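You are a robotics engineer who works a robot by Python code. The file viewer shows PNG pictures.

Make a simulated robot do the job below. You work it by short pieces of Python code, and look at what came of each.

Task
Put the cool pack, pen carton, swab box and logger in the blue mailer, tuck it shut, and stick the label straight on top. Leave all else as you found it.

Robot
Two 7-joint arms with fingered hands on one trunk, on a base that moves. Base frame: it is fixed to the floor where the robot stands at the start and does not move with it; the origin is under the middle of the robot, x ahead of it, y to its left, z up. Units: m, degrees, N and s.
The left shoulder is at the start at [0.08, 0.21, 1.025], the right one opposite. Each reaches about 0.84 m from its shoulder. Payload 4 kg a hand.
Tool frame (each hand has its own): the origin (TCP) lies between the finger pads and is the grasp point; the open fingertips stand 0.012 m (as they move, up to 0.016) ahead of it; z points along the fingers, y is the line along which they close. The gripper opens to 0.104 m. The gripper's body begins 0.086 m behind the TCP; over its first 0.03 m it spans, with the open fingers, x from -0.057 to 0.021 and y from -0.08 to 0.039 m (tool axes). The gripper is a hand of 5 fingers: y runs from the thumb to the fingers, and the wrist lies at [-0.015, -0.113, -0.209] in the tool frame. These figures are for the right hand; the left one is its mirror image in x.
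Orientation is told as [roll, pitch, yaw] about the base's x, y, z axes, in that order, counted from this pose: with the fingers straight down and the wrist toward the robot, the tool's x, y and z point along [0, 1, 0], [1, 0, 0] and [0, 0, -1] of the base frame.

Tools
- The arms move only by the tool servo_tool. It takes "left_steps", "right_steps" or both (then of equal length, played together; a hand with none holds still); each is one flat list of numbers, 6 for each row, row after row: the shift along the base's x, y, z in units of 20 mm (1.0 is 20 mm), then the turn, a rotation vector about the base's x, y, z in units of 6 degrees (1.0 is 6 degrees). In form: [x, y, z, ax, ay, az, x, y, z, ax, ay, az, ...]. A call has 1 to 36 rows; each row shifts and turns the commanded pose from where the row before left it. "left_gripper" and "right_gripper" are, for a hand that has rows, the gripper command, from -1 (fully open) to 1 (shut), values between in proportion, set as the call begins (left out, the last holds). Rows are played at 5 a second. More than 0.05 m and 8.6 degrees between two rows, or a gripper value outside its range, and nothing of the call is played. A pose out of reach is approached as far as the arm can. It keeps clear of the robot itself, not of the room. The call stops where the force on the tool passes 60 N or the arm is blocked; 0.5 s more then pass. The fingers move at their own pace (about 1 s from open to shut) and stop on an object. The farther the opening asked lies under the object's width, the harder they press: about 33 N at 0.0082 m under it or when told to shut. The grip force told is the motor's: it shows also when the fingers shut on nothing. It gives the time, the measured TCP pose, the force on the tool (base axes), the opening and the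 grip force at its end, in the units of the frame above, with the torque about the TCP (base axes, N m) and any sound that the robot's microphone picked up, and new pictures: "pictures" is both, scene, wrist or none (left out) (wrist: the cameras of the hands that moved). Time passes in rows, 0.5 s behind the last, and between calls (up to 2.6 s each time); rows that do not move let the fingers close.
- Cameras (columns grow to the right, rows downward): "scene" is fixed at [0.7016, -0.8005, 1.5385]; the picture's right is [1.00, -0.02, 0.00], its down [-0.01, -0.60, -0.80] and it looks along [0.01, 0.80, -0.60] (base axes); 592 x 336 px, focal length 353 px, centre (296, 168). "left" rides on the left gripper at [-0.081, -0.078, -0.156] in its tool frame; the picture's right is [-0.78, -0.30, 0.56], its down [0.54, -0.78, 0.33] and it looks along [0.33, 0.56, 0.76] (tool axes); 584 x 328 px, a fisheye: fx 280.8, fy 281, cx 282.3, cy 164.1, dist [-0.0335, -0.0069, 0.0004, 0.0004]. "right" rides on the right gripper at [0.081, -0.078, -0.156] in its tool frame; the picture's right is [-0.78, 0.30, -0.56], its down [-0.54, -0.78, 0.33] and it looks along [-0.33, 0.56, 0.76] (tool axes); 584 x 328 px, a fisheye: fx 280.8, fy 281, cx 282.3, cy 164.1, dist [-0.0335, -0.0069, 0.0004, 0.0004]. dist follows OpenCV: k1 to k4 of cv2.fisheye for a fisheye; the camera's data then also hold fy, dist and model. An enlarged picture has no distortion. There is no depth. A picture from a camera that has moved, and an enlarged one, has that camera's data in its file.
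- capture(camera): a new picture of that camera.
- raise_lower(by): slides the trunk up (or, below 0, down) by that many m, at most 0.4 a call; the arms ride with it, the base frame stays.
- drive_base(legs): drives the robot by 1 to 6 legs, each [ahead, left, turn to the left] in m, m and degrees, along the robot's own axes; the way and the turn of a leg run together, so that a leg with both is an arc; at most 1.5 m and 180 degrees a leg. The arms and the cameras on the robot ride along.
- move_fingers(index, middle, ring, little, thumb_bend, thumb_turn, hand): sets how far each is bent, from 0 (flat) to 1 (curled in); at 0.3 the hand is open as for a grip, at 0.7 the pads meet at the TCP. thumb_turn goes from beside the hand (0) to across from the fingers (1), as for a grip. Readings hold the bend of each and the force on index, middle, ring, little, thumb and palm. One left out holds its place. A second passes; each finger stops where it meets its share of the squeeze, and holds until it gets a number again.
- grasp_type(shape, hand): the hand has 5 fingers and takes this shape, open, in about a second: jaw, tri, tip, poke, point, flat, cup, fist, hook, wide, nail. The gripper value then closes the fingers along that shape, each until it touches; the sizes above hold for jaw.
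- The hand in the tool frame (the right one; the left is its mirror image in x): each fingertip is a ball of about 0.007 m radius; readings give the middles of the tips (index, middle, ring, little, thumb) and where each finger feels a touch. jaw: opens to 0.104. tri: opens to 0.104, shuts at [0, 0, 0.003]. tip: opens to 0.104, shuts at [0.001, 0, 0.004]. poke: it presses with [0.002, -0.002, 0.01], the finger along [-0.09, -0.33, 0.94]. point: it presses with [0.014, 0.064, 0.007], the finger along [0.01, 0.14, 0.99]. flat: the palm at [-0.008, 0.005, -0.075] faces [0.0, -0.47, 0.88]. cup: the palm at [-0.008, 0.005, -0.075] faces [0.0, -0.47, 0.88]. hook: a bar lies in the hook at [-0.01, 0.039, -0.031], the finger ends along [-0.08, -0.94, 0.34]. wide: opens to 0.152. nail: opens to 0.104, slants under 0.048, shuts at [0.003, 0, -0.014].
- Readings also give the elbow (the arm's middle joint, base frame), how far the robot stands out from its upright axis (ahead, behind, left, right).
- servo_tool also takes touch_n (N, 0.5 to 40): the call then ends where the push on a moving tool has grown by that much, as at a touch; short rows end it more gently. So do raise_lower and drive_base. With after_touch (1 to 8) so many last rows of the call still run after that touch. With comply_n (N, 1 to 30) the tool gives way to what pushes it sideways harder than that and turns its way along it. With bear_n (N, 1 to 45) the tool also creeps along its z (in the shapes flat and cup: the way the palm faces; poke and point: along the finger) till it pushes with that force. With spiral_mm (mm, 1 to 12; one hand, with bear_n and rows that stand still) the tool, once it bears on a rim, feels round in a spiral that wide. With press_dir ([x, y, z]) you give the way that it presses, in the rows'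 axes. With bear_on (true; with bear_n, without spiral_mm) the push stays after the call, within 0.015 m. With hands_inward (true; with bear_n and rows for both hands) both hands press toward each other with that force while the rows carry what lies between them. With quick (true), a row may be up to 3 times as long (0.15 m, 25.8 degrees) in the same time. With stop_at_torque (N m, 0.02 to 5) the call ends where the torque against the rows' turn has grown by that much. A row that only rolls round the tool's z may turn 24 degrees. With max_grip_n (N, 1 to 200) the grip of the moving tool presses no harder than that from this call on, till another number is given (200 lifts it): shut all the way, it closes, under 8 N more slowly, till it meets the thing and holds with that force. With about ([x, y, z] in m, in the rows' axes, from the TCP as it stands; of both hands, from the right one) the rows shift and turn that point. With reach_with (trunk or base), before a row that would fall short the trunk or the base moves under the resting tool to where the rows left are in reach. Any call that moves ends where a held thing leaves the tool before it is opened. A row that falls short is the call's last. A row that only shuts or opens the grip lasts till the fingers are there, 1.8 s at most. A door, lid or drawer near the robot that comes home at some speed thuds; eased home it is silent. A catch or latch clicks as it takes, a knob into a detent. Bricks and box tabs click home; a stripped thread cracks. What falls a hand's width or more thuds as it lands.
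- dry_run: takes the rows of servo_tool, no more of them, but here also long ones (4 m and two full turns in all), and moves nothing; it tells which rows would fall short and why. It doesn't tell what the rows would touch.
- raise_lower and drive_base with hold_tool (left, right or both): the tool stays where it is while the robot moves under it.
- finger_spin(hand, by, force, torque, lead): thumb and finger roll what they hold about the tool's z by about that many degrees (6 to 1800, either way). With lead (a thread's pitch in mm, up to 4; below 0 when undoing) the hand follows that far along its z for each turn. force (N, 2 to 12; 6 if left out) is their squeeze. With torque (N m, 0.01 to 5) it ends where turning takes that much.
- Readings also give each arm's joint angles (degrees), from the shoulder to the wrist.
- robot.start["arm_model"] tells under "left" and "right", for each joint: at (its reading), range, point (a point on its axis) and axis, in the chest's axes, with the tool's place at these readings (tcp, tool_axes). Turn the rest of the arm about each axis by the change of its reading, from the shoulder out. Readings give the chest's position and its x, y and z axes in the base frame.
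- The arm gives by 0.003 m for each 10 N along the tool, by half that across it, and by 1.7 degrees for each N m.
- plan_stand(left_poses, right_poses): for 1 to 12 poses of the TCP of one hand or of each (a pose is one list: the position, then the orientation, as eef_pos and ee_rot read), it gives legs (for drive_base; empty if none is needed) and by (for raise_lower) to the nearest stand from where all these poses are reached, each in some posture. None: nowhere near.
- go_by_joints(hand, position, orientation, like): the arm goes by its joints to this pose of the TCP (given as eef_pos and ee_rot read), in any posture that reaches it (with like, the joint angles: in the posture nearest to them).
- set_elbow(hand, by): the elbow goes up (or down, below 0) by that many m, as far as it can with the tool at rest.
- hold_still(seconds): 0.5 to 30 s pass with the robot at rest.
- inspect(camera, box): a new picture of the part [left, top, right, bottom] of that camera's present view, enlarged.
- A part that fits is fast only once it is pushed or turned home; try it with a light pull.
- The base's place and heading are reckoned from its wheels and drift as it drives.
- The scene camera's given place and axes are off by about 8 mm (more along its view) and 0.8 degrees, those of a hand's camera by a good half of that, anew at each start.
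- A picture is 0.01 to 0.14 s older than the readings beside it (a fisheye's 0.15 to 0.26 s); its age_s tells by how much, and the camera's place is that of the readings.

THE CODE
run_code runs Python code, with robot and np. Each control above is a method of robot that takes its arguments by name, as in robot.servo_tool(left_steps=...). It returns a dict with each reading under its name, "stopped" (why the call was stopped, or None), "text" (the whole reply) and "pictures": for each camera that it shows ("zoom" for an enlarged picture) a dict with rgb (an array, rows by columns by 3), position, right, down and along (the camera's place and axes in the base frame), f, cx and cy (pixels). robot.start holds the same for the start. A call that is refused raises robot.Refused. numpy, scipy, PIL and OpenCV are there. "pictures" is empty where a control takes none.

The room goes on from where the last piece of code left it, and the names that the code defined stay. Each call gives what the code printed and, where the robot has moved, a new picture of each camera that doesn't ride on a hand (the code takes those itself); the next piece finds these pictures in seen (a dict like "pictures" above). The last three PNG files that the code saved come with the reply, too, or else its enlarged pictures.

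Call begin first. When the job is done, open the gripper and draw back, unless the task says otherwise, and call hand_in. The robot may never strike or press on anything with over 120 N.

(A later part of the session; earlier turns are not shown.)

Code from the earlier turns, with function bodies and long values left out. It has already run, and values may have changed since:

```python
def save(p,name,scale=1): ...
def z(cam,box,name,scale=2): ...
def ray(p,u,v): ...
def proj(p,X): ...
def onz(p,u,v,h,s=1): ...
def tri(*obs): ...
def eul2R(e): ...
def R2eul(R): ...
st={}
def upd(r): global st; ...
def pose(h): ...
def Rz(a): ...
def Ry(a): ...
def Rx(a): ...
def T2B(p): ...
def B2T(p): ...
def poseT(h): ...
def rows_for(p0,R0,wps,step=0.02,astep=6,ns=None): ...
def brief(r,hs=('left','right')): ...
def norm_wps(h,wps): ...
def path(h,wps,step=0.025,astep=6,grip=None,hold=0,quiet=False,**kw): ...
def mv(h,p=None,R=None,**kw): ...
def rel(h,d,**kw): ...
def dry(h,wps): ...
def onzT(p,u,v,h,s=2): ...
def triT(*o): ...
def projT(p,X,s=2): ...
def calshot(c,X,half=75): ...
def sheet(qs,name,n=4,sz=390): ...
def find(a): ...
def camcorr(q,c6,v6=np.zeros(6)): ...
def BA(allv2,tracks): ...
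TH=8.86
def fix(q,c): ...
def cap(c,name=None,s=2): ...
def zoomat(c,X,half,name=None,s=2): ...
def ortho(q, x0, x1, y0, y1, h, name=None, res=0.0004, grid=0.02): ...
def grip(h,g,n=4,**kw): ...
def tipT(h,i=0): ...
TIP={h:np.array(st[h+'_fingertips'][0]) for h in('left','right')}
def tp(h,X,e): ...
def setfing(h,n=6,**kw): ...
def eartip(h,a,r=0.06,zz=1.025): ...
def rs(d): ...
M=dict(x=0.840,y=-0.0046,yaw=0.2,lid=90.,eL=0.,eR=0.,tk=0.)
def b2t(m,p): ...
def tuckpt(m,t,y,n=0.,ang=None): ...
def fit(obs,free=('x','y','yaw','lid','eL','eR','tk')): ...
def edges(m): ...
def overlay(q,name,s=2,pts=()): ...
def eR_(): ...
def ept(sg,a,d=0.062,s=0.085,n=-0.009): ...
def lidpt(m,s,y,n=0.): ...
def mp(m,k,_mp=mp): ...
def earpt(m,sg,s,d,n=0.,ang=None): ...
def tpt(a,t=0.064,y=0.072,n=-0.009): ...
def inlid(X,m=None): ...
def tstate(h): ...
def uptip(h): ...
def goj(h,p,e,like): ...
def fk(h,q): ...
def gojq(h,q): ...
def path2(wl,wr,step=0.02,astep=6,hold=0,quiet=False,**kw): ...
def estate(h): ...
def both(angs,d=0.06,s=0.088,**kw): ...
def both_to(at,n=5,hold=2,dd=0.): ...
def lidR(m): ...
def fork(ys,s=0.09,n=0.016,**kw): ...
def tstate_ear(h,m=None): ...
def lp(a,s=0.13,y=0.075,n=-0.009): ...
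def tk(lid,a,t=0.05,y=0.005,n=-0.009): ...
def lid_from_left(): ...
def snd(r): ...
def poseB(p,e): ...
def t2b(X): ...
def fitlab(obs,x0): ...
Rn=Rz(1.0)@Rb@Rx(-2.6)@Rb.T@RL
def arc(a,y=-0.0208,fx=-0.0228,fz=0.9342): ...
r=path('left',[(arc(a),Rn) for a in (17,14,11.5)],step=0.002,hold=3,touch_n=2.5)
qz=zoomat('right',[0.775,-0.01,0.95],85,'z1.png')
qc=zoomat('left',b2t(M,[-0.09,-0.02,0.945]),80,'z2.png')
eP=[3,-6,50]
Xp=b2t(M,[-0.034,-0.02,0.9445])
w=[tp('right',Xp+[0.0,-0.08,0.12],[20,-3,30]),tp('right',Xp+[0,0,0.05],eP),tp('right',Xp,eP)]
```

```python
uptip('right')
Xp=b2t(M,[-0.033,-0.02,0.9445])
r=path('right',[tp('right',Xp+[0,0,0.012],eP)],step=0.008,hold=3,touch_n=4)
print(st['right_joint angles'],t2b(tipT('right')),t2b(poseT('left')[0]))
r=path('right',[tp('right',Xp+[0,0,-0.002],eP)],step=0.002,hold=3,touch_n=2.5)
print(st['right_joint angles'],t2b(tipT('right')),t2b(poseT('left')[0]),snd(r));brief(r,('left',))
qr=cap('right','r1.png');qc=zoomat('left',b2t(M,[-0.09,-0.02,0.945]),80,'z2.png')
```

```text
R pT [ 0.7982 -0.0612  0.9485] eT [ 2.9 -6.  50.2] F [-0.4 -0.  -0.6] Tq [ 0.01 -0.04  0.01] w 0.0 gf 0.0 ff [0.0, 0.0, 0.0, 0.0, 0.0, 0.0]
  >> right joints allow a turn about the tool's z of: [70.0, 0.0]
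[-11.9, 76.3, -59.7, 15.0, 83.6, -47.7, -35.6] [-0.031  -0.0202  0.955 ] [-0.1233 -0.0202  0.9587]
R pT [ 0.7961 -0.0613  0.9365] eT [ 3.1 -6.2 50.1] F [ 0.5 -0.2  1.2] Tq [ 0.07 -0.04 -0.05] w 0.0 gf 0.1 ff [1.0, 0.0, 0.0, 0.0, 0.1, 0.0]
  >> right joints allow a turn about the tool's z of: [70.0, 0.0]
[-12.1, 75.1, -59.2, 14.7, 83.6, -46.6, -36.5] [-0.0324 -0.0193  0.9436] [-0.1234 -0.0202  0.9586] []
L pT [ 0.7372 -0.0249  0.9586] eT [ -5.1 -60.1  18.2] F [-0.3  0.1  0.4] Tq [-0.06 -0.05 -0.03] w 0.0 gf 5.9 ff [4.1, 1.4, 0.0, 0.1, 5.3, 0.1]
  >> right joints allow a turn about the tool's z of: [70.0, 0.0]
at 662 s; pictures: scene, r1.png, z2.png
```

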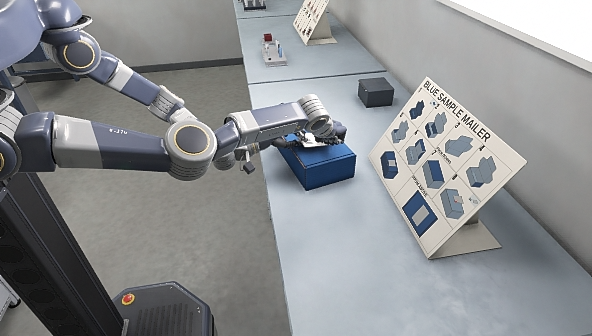

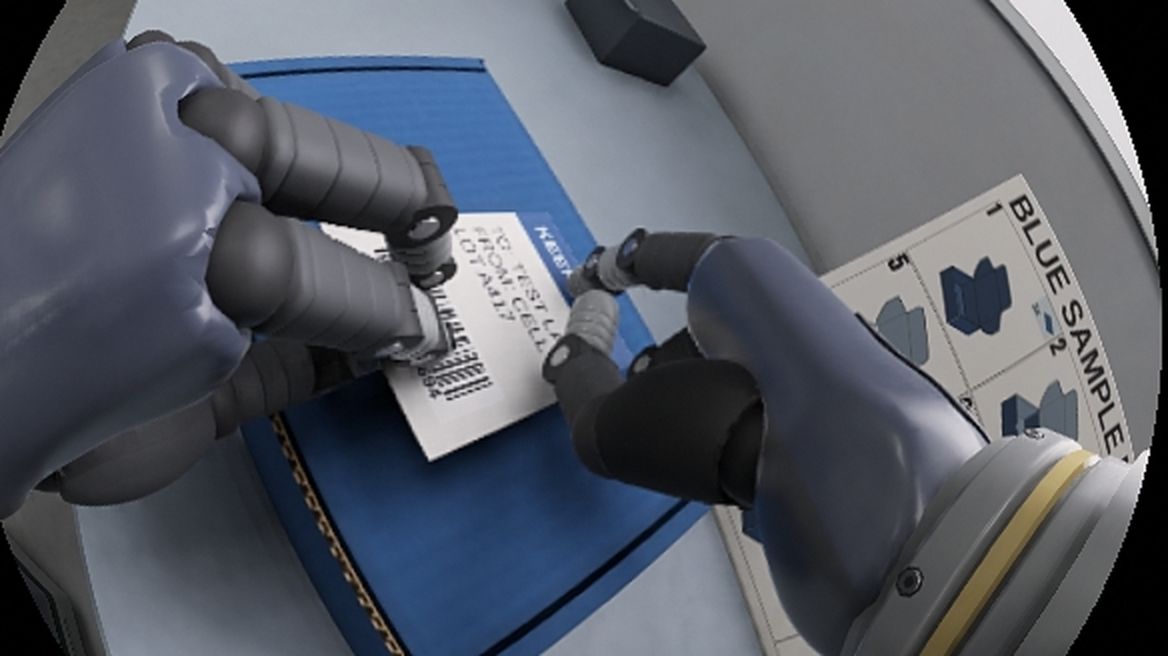

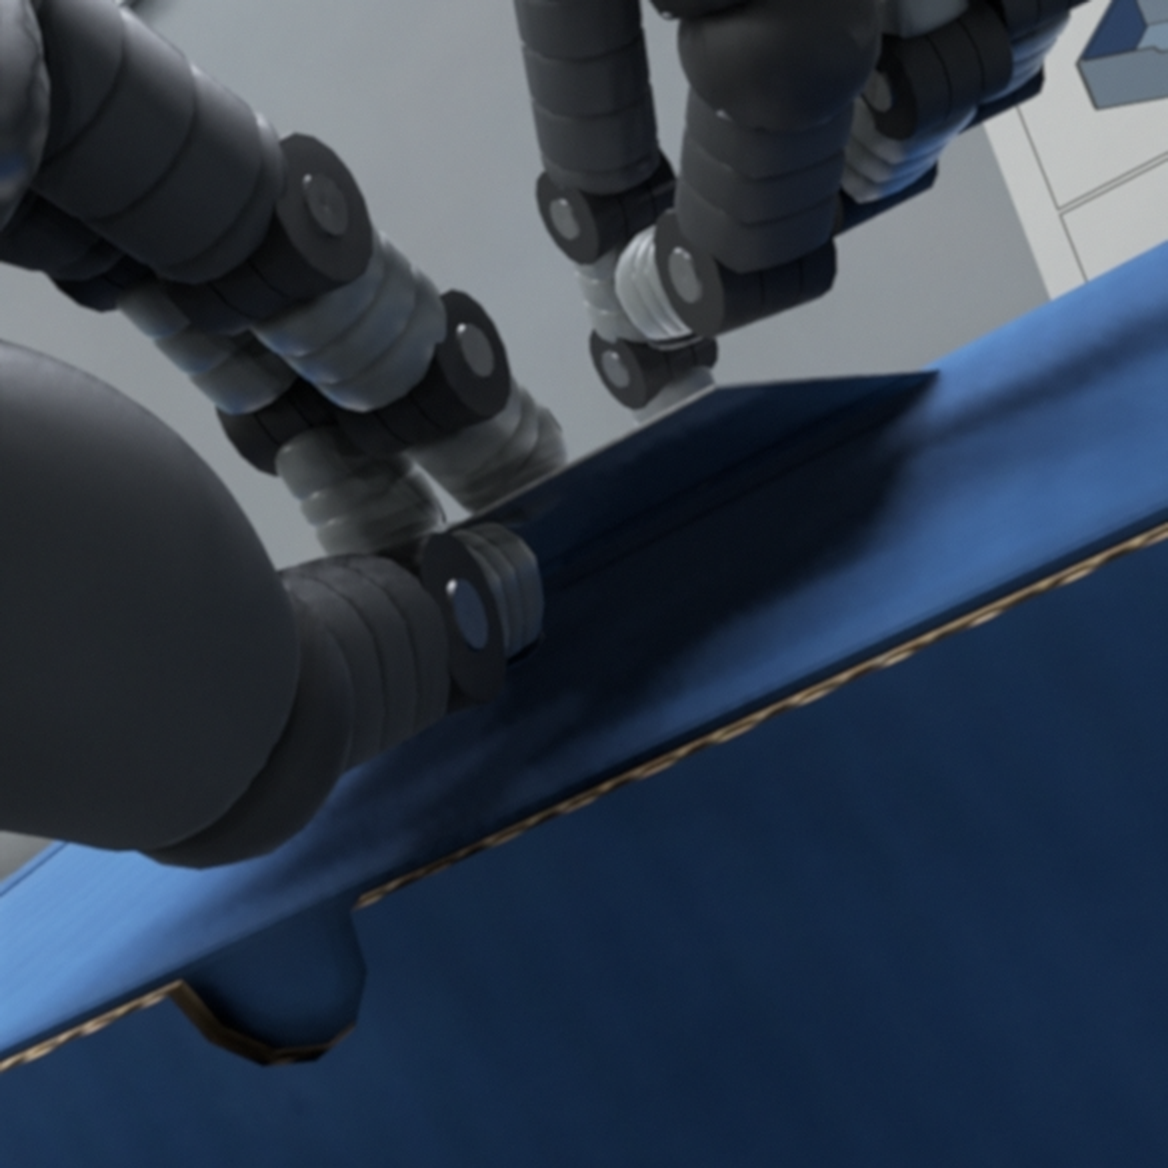

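```python
r=rel('right',[0,0,-0.0025],hold=3,step=0.002)
print(t2b(tipT('right')))
r=upd(robot.move_fingers(hand='left',index=0.58,middle=0.58));brief(r,('left','right'));print(st['left_bend'],[t2b(tipT('left',i)) for i in (0,1,4)],snd(r))
qr=cap('right','r1.png');qc=zoomat('left',b2t(M,[-0.09,-0.02,0.945]),80,'z2.png')
```

```text
R pT [ 0.7968 -0.0621  0.9367] eT [ 3.1 -6.3 50.3] F [ 0.5 -0.4  2.1] Tq [ 0.17 -0.07 -0.04] w 0.0 gf 0.2 ff [2.9, 0.0, 0.1, 0.0, 0.0, 0.0]
  >> right joints allow a turn about the tool's z of: [70.0, 0.0]
[-0.032  -0.02    0.9439]
L pT [ 0.7377 -0.0253  0.9581] eT [ -5.2 -60.   18. ] F [ 0.3 -0.9 -0.8] Tq [-0.03  0.01  0.01] w 0.011 gf 0.4 ff [0.1, 0.0, 0.0, 0.1, 0.4, 0.0]
R pT [ 0.7971 -0.0617  0.9369] eT [ 3.1 -6.4 50.2] F [0.4 0.5 3. ] Tq [ 0.16 -0.03 -0.02] w 0.0963 gf 0.1 ff [2.8, 0.1, 0.1, 0.0, 0.0, 0.0]
[0.6, 0.63, 1.0, 1.0, 0.69, 1.0] [array([-0.1096, -0.0292,  0.9689]), array([-0.1121, -0.0128,  0.9716]), array([-0.1249, -0.0206,  0.9486])] []
at 665 s; pictures: scene, r1.png, z2.png
```

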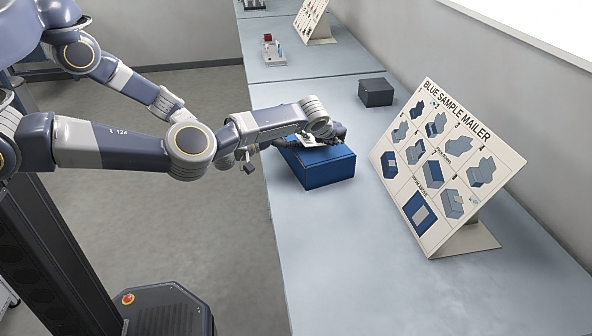

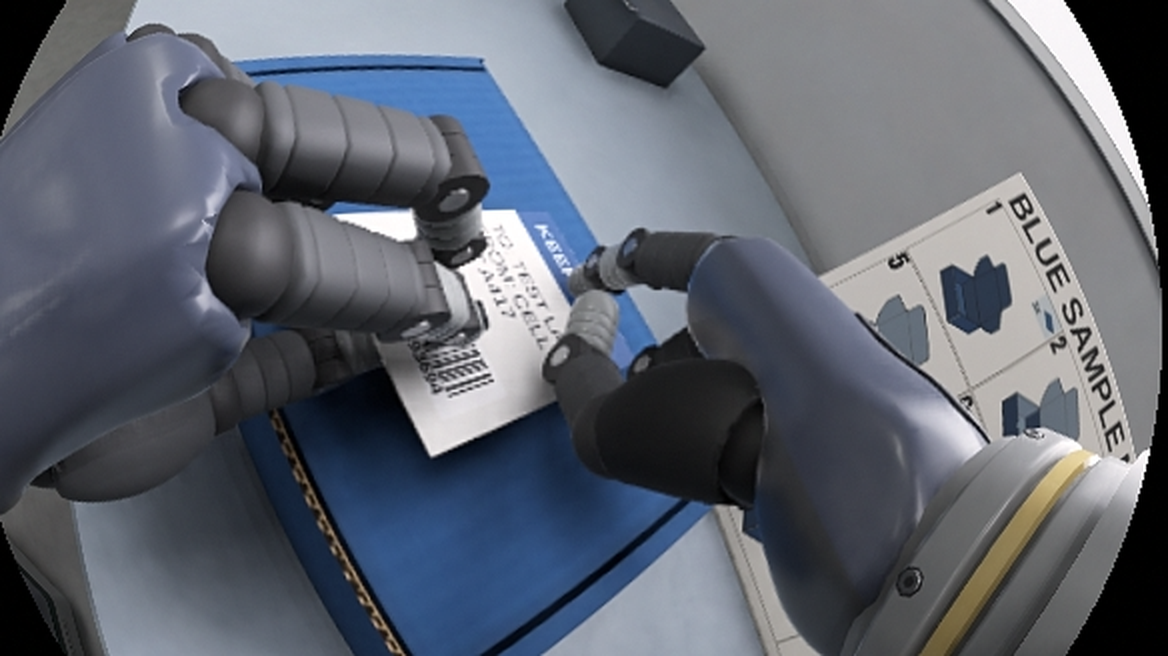

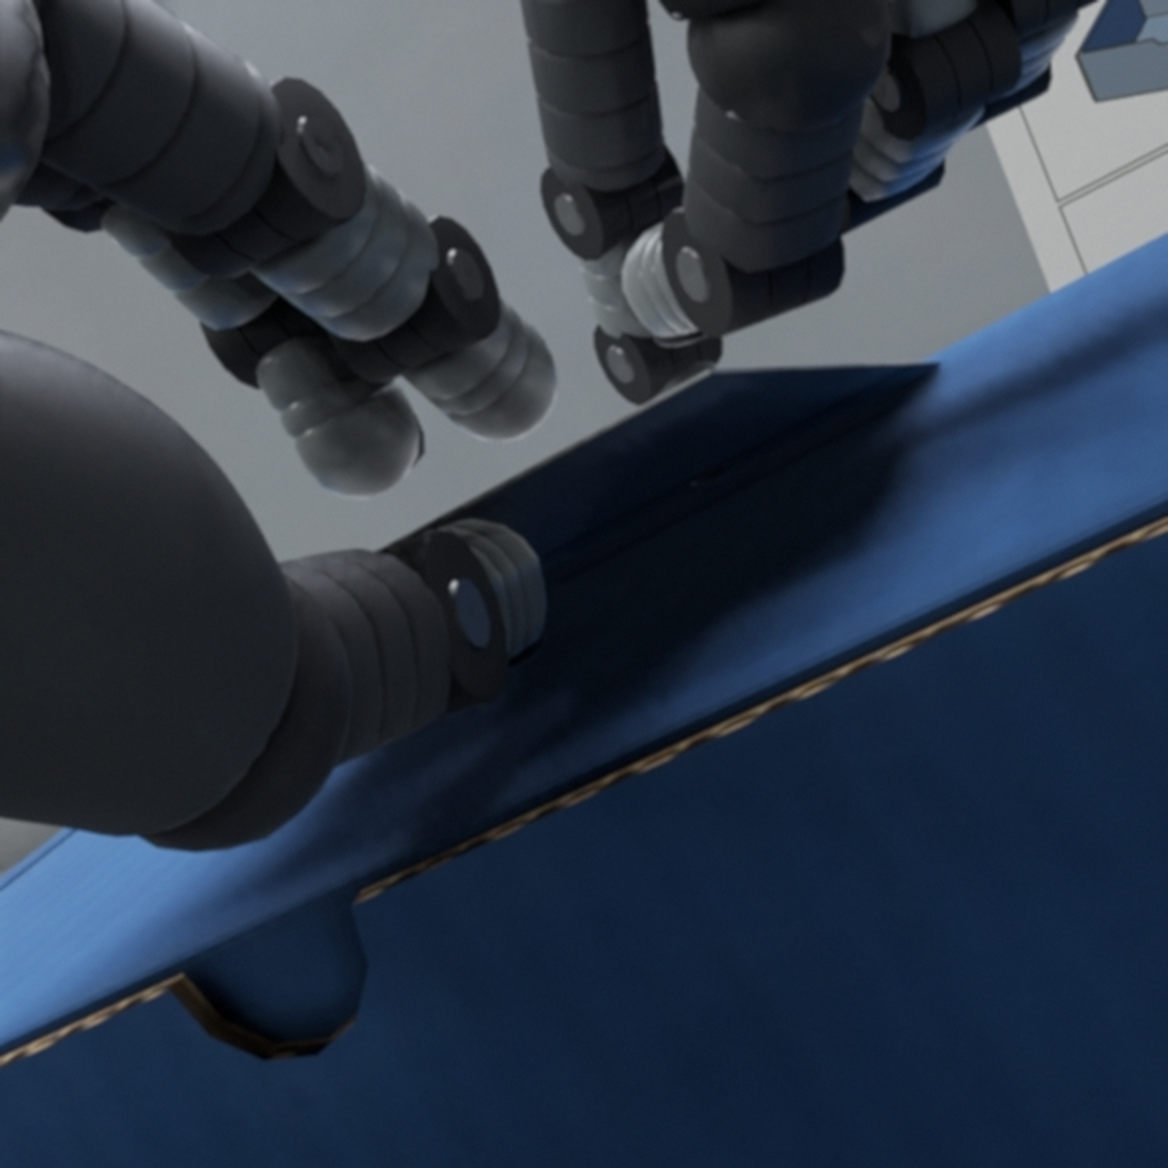

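```python
ux=Rz(M['yaw'])@np.array([1.,0,0])
r=rel('left',-0.028*ux,hold=3,step=0.002,touch_n=4)
brief(r,('right',));print([t2b(tipT('left',i)) for i in (0,1,4)],snd(r))
qr=cap('right','r1.png');qc=zoomat('left',b2t(M,[-0.09,-0.02,0.945]),80,'z2.png')
```

```text
L pT [ 0.7095 -0.0301  0.9594] eT [ -5.2 -60.   18. ] F [ 0.4  0.1 -0.1] Tq [ 0.03 -0.    0.01] w 0.0238 gf 0.1 ff [0.1, 0.0, 0.0, 0.1, 0.1, 0.1]
  >> left joints allow a turn about the tool's z of: [130.0, -300.0]
R pT [ 0.7966 -0.0626  0.9341] eT [ 3.2 -6.  50.2] F [-0.8 -0.9  1.1] Tq [ 0.07 -0.01  0.  ] w 0.0 gf 0.0 ff [1.1, 0.1, 0.0, 0.0, 0.1, 0.0]
  >> left joints allow a turn about the tool's z of: [130.0, -300.0]
[array([-0.1314, -0.0237,  0.9832]), array([-0.1354, -0.0075,  0.9773]), array([-0.1531, -0.019 ,  0.9511])] []
at 669 s; pictures: scene, r1.png, z2.png
```

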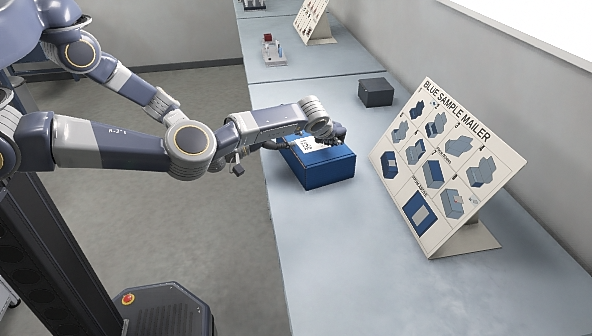

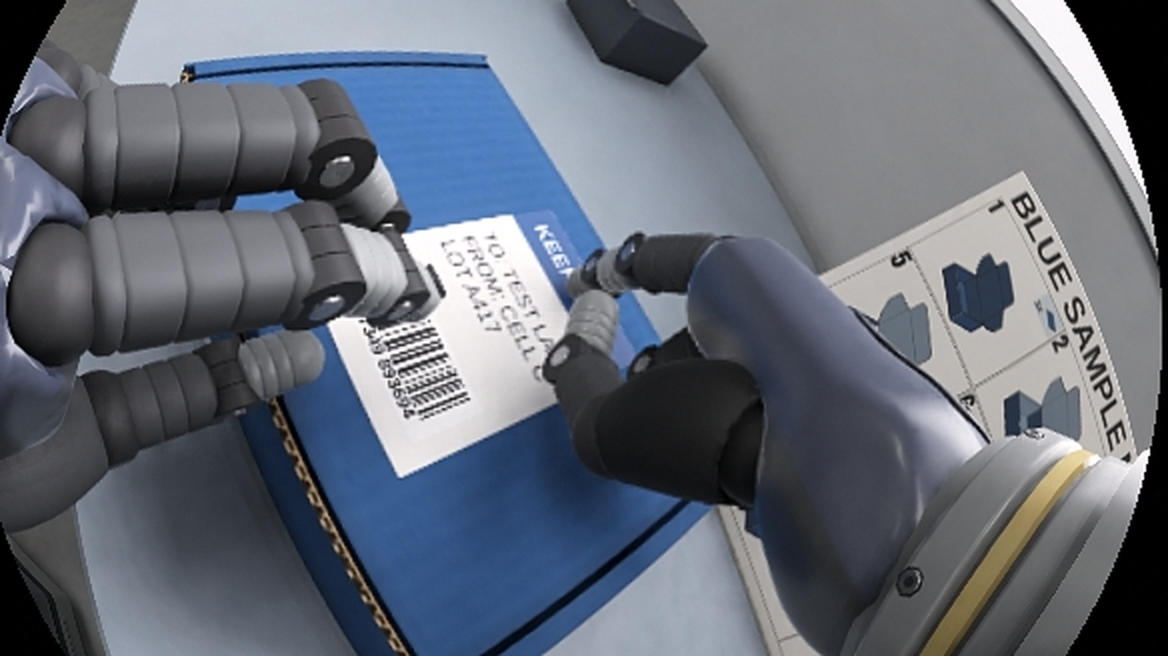

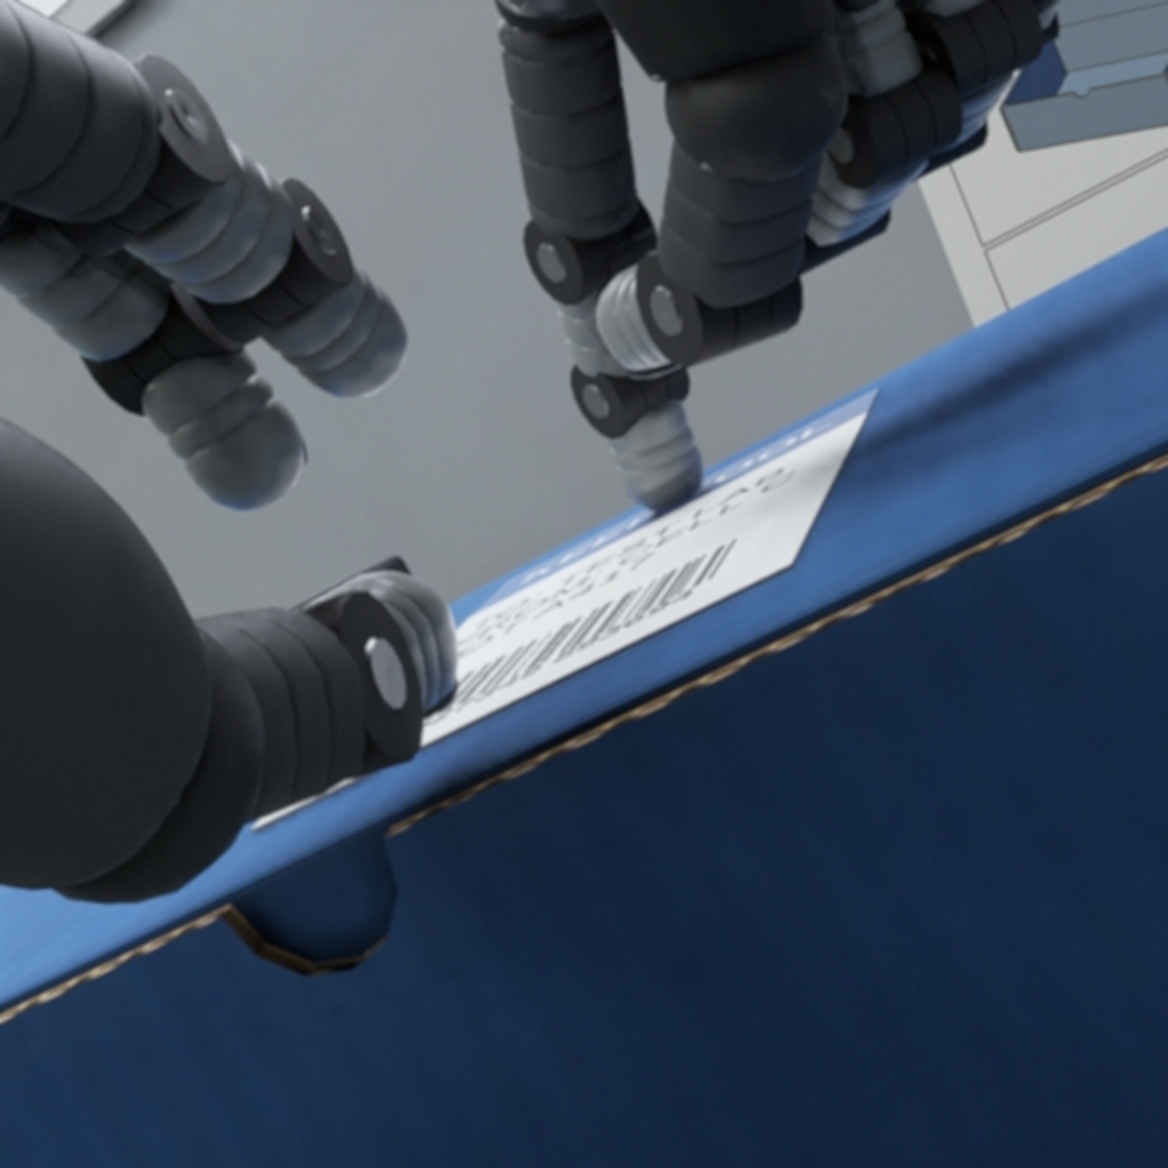

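```python
p,R=poseT('left')
path('left',[(p-0.03*ux,R),([0.67,0.10,0.99],[0,-58,5]),([0.69,0.24,1.07],[-10,-40,-10])],step=0.015,astep=4)
print(st['left_joint angles'])
r=rel('right',[0,0,0.015],step=0.004)
r=path('right',[tp('right',b2t(M,[-0.03,-0.04,1.04]),[3,-6,45])],step=0.012,hold=2)
qr=cap('right','r1.png')
qz=zoomat('right',b2t(M,[-0.08,0,0.934]),135,'z1.png')
```

```text
L pT [0.6914 0.2411 1.0692] eT [-10.  -39.9  -9.8] F [ 0.1  0.1 -0.6] Tq [-0.   -0.02  0.01] w 0.0238 gf 0.1 ff [0.1, 0.1, 0.1, 0.1, 0.0, 0.0]
  >> left joints allow a turn about the tool's z of: [360.0, -30.0]
[84.3, 66.9, -83.2, 83.2, -60.9, 26.7, 133.3]
R pT [ 0.796  -0.0613  0.9507] eT [ 2.9 -6.  50.2] F [ 0.5  0.3 -0.2] Tq [-0.   -0.01  0.  ] w 0.0002 gf 0.1 ff [0.1, 0.1, 0.1, 0.0, 0.0, 0.0]
  >> right joints allow a turn about the tool's z of: [70.0, 0.0]
R pT [ 0.7986 -0.0779  1.031 ] eT [ 3.1 -5.8 45.1] F [ 0.3  0.6 -0.3] Tq [ 0.02 -0.    0.  ] w 0.0002 gf 0.0 ff [0.0, 0.1, 0.1, 0.0, 0.0, 0.0]
  >> right joints allow a turn about the tool's z of: [80.0, -20.0]
at 677 s; pictures: scene, r1.png, z1.png
```

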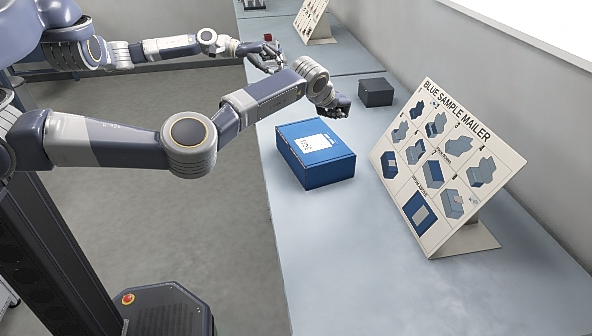

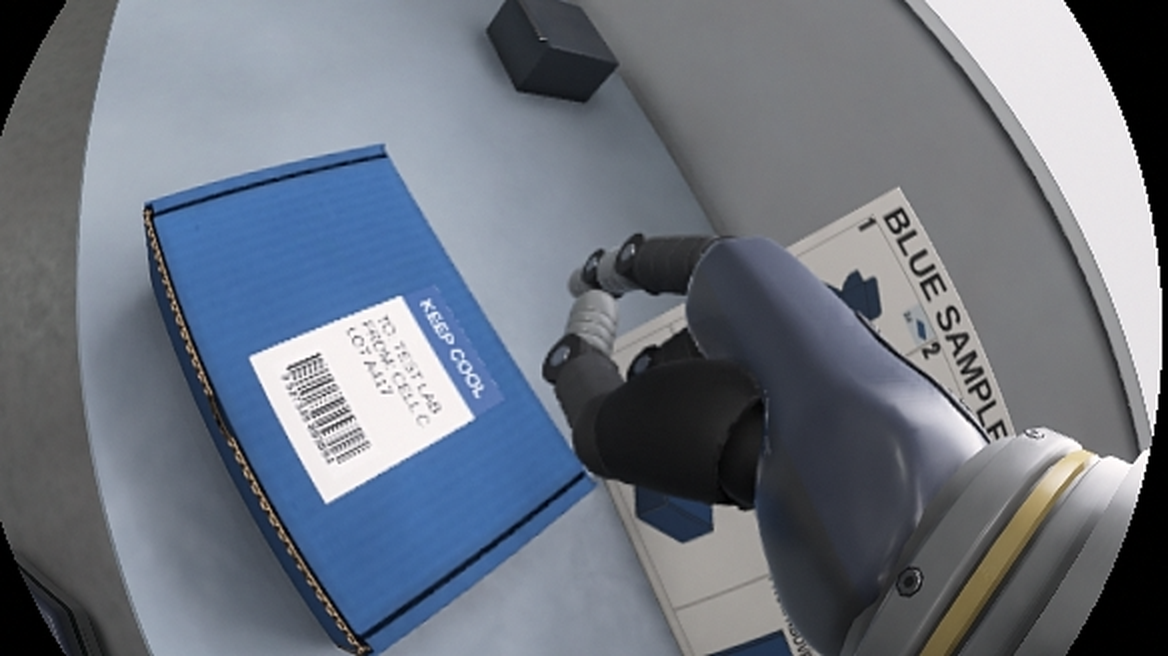

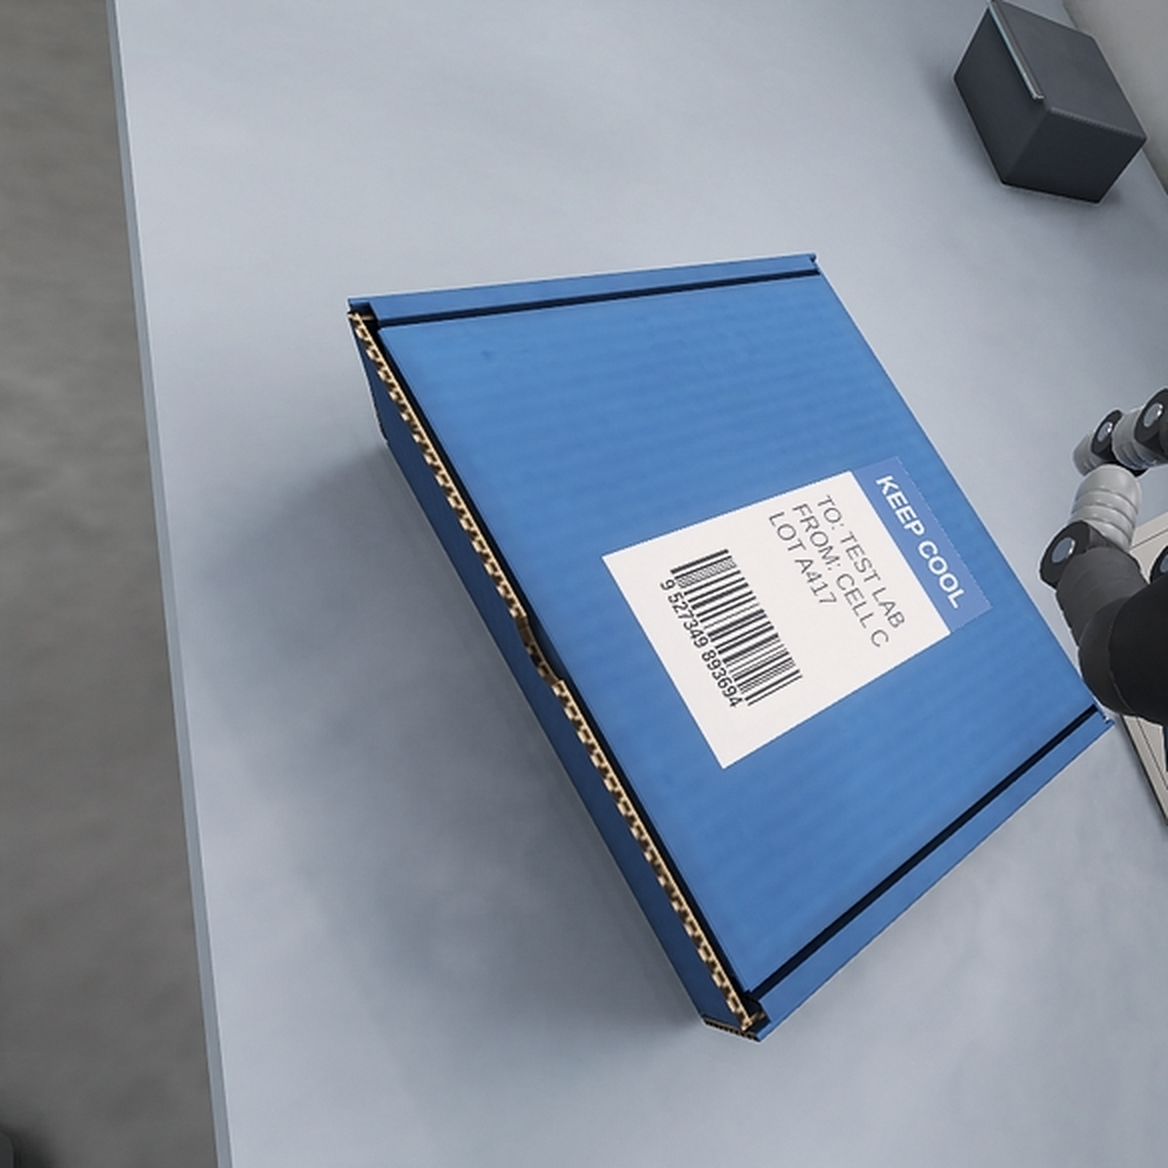

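```python
def meas(q,box,lab):
    Bx={k:onzT(q,*v,0.934) for k,v in box.items()}; Lx={k:onzT(q,*v,0.9345) for k,v in lab.items()}
    ang=lambda a,b:np.degrees(np.arctan2(*(b-a)[[1,0]]))
    print('box long',ang(Bx['FR'],Bx['FL'])-90,ang(Bx['BR'],Bx['BL'])-90,'short',ang(Bx['FL'],Bx['BL']),ang(Bx['FR'],Bx['BR']))
    print('label',ang(Lx['NL'],Lx['FL']),ang(Lx['NR'],Lx['FR']),ang(Lx['NR'],Lx['NL'])-90,ang(Lx['FR'],Lx['FL'])-90)
    print({k:t2b(v).round(4) for k,v in Bx.items()});print({k:t2b(v).round(4) for k,v in Lx.items()})
meas(qz,{'FL':(347,299),'BL':(815,254),'BR':(1114,722),'FR':(759,1042)},{'NL':(601,556),'FL':(899,456),'FR':(992,607),'NR':(724,769)})
```

```text
box long 12.8515194285539 12.789813321637936 short 12.62225252573736 13.088081422521757
label 12.216935735715532 13.223488871544994 13.019584689787052 12.043359057649852
{'FL': array([-0.1586,  0.1228,  0.934 ]), 'BL': array([0.0014, 0.1228, 0.934 ]), 'BR': array([ 0.0022, -0.1236,  0.934 ]), 'FR': array([-0.1576, -0.1249,  0.934 ])}
{'NL': array([-0.1335,  0.019 ,  0.9345]), 'FL': array([-0.0188,  0.0182,  0.9345]), 'FR': array([-0.0196, -0.0561,  0.9345]), 'NR': array([-0.1329, -0.0573,  0.9345])}
at 677 s; pictures: none, as the robot has not moved
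```

```python
eQ=[3,-10,40]
def press(bx,by,n=7,z0=0.953,e=None):
    e=e or eQ
    uptip('right')
    path('right',[tp('right',b2t(M,[bx,by,z0]),e)],step=0.012,astep=3,hold=2,quiet=True)
    r=path('right',[tp('right',b2t(M,[bx,by,0.927]),e)],step=0.003,quiet=True,touch_n=n)
    s=snd(r)
    r=upd(robot.hold_still(seconds=1))
    print((bx,by),'tip',t2b(tipT('right')).round(4),'F',st['right_mean force'],st['right_finger forces'],s+snd(r))
    p,R=poseT('right');path('right',[(p+[0,0,0.018],R)],step=0.006,quiet=True)
press(-0.077,-0.019)
print(st['right_joint angles'])
qr=cap('right','r1.png')
```

```text
R pT [ 0.7428 -0.0612  0.9266] eT [  3.4 -11.1  39.6] F [0.4 0.  3.5] Tq [ 0.19 -0.13 -0.06] w 0.0002 gf 0.1 ff [4.0, 0.1, 0.0, 0.0, 0.1, 0.0]
STOPPED: stopped in row 10 (right hand): the force on the tool changed by as much as was asked; the commanded pose now lies on the row's line, as far along as the tool got
  >> right joints allow a turn about the tool's z of: [90.0, -50.0] | stopped in row 10 (right hand): the force on the tool changed by as much as was asked; the commanded pose now lies on the row's line, as far along as the tool got
(-0.077, -0.019) tip [-0.0784 -0.0163  0.9387] F [0.72, -0.16, 3.9] [3.5, 0.0, 0.1, 0.1, 0.0, 0.0] []
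[5.1, 68.0, -76.5, 54.4, 59.2, -40.4, 11.1]
at 685 s; pictures: scene, r1.png
```

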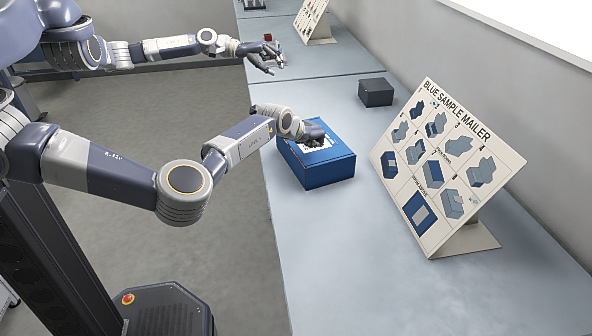

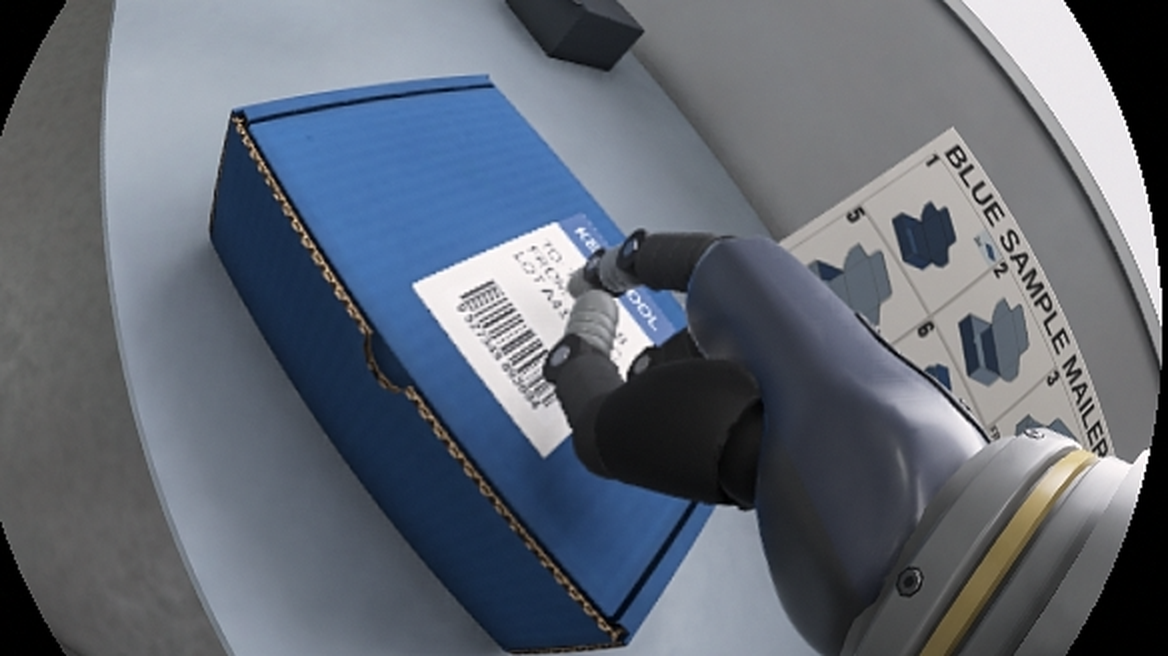

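```python
def press(bx,by,n=8,z0=0.952,e=None):
    e=e or eQ
    uptip('right')
    path('right',[tp('right',b2t(M,[bx,by,z0]),e)],step=0.012,astep=3,hold=1,quiet=True)
    r=path('right',[tp('right',b2t(M,[bx,by,0.940]),e)],step=0.004,quiet=True)
    r=upd(robot.servo_tool(right_steps=[0.]*6*10,bear_n=n,press_dir=[0,0,-1]))
    print((bx,by),'tip',t2b(tipT('right')).round(4),'F',st['right_contact_force'],st['right_finger forces'],snd(r),r['stopped'])
    p,R=poseT('right');path('right',[(p+[0,0,0.02],R)],step=0.006,quiet=True)
    return r
r=press(-0.077,-0.019)
r=press(-0.120,-0.019)
qr=cap('right','r1.png')
```

```text
(-0.077, -0.019) tip [-0.0786 -0.017   0.94  ] F [-1.4, -2.2, 8.0] [7.7, 0.1, 0.0, 0.0, 0.1, 0.0] [] None
(-0.12, -0.019) tip [-0.1177 -0.0185  0.9367] F [-1.3, -0.8, 9.0] [8.5, 0.0, 0.1, 0.1, 0.0, 0.0] [] None
at 697 s; pictures: scene, r1.png
```

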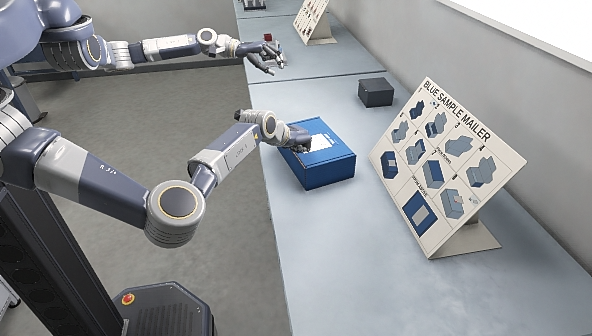

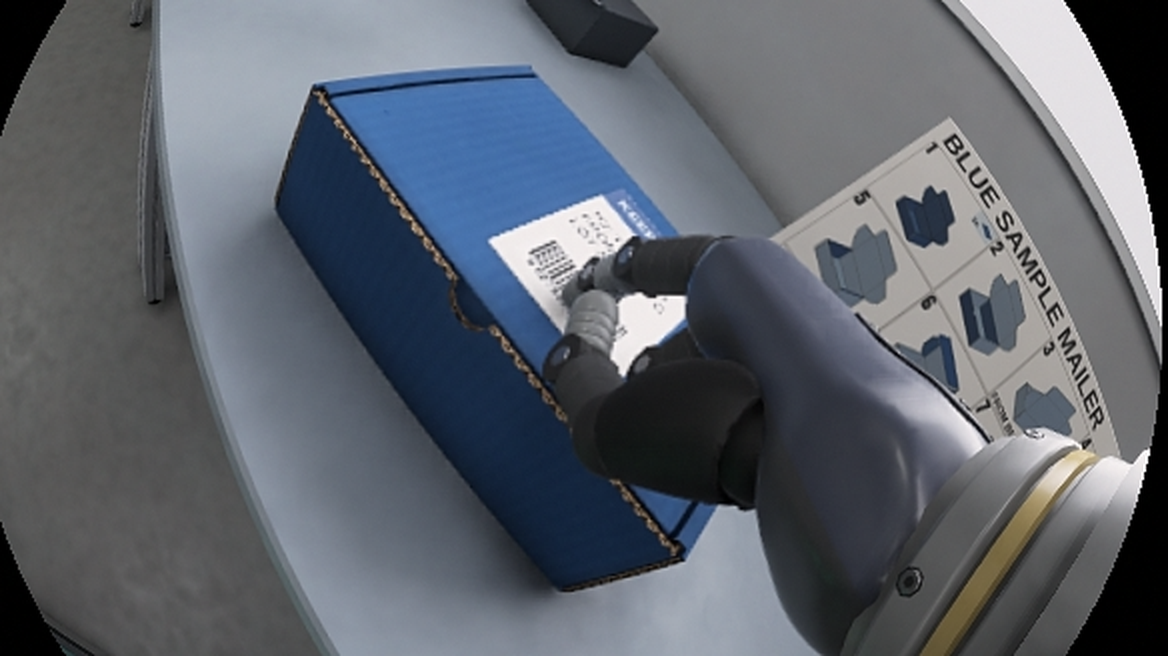

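```python
for bx,by in [(-0.122,0.007),(-0.077,0.007),(-0.034,0.006),(-0.034,-0.019),(-0.034,-0.046),(-0.077,-0.046),(-0.122,-0.046)]:
    r=press(bx,by)
    if r['stopped']: break
r=path('right',[tp('right',b2t(M,[-0.03,-0.04,1.04]),[3,-6,45])],step=0.012,hold=2)
qz=zoomat('right',b2t(M,[-0.08,0,0.934]),135,'z1.png')
```

```text
(-0.122, 0.007) tip [-0.1201  0.0091  0.9367] F [-1.7, -1.6, 8.5] [7.8, 0.1, 0.1, 0.1, 0.0, 0.0] [] None
(-0.077, 0.007) tip [-0.0775  0.0076  0.9386] F [0.1, -1.4, 7.7] [7.2, 0.0, 0.0, 0.0, 0.0, 0.0] [] None
(-0.034, 0.006) tip [-0.0328  0.0059  0.9399] F [-0.7, -1.5, 7.5] [8.0, 0.0, 0.1, 0.0, 0.1, 0.1] [] None
(-0.034, -0.019) tip [-0.0308 -0.0196  0.9385] F [-0.7, -2.6, 8.6] [8.6, 0.0, 0.0, 0.0, 0.0, 0.0] [] None
(-0.034, -0.046) tip [-0.0323 -0.0457  0.9401] F [0.3, 0.0, 6.7] [7.3, 0.0, 0.0, 0.0, 0.0, 0.1] [] None
(-0.077, -0.046) tip [-0.0758 -0.0436  0.939 ] F [-0.5, -1.3, 6.8] [7.0, 0.0, 0.0, 0.0, 0.0, 0.1] [] None
(-0.122, -0.046) tip [-0.12   -0.0442  0.9362] F [-0.5, -1.3, 8.4] [7.7, 0.0, 0.1, 0.0, 0.0, 0.0] [] None
R pT [ 0.7983 -0.0748  1.033 ] eT [ 3.1 -5.9 44.8] F [-0.8  0.8  0.5] Tq [ 0.03 -0.01  0.  ] w 0.0 gf 0.0 ff [0.1, 0.0, 0.0, 0.0, 0.0, 0.0]
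  >> right joints allow a turn about the tool's z of: [70.0, -20.0]
at 741 s; pictures: scene, z1.png
```

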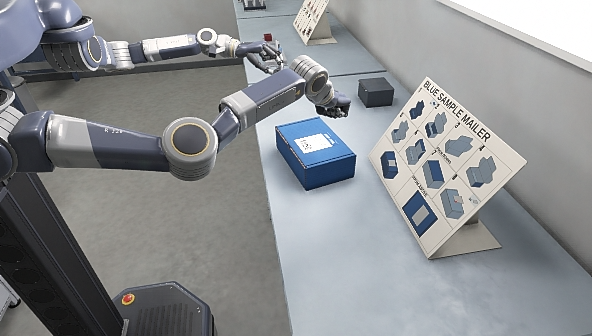

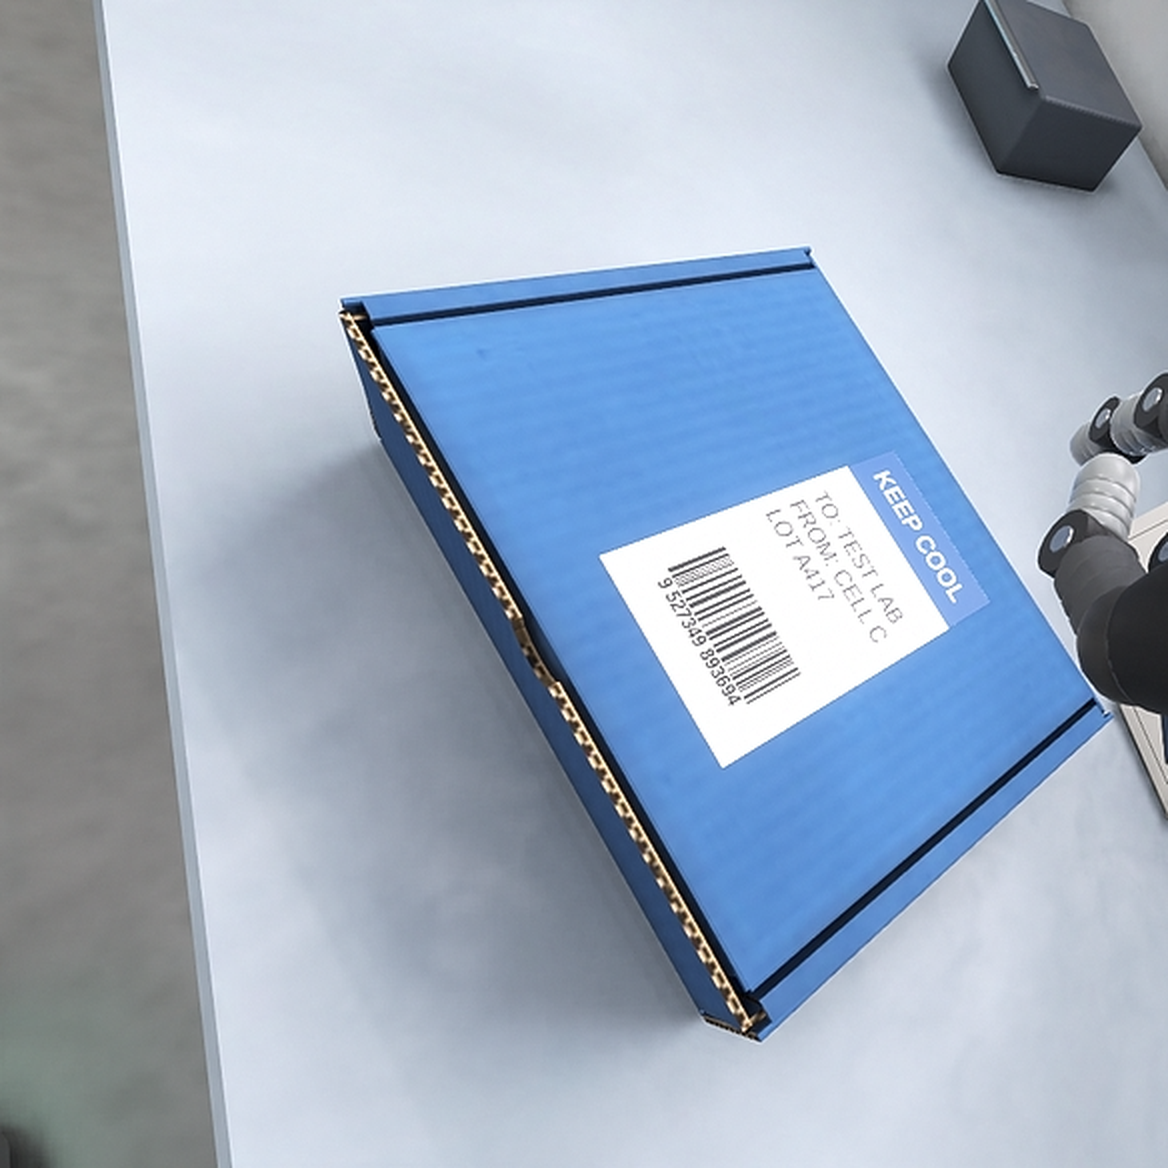

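```python
meas(qz,{'FL':(340,299),'BL':(809,247),'BR':(1112,716),'FR':(759,1042)},{'NL':(598,554),'FL':(894,451),'FR':(989,602),'NR':(722,768)})
uptip('right')
path('right',[tp('right',b2t(M,[-0.077,-0.008,0.952]),eQ)],step=0.012,astep=3,hold=1,quiet=True)
path('right',[tp('right',b2t(M,[-0.077,-0.008,0.940]),eQ)],step=0.004,quiet=True)
r=upd(robot.servo_tool(right_steps=[0.]*6*5,bear_n=2,press_dir=[0,0,-1]));print(t2b(tipT('right')),st['right_contact_force'])
d=Rz(TH)@Rz(M['yaw'])@np.array([0,-0.002,0])/0.02
r=upd(robot.servo_tool(right_steps=[float(v) for v in list(d)+[0,0,0]]*8,bear_n=2,press_dir=[0,0,-1]));print(t2b(tipT('right')),st['right_contact_force'],st['right_finger forces'])
p,R=poseT('right');path('right',[(p+[0,0,0.02],R)],step=0.006,quiet=True)
r=path('right',[tp('right',b2t(M,[-0.03,-0.04,1.04]),[3,-6,45])],step=0.012,hold=2)
qz=zoomat('right',b2t(M,[-0.08,0,0.934]),135,'z1.png')
```

```text
box long 12.868337045979615 12.872494197613392 short 12.879877755755976 13.090290249790147
label 12.148518638959002 13.210064618119732 12.780644123254177 12.41787983325736
{'FL': array([-0.1596,  0.1216,  0.934 ]), 'BL': array([0.    , 0.1223, 0.934 ]), 'BR': array([ 0.0011, -0.124 ,  0.934 ]), 'FR': array([-0.1585, -0.1254,  0.934 ])}
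{'NL': array([-0.1341,  0.0186,  0.9345]), 'FL': array([-0.0206,  0.0177,  0.9345]), 'FR': array([-0.0209, -0.0566,  0.9345]), 'NR': array([-0.1339, -0.0578,  0.9345])}
[-0.0754 -0.0097  0.9416] [-0.3, -0.2, 1.3]
[-0.0749 -0.0239  0.94  ] [0.2, 0.4, 1.3] [2.0, 0.0, 0.1, 0.0, 0.0, 0.0]
R pT [ 0.8    -0.0766  1.0327] eT [ 3.  -6.1 45. ] F [ 0.  -0.4  0.2] Tq [ 0.01 -0.01  0.03] w 0.0959 gf 0.1 ff [0.0, 0.0, 0.0, 0.0, 0.1, 0.0]
  >> right joints allow a turn about the tool's z of: [70.0, -20.0]
at 751 s; pictures: scene, z1.png
```

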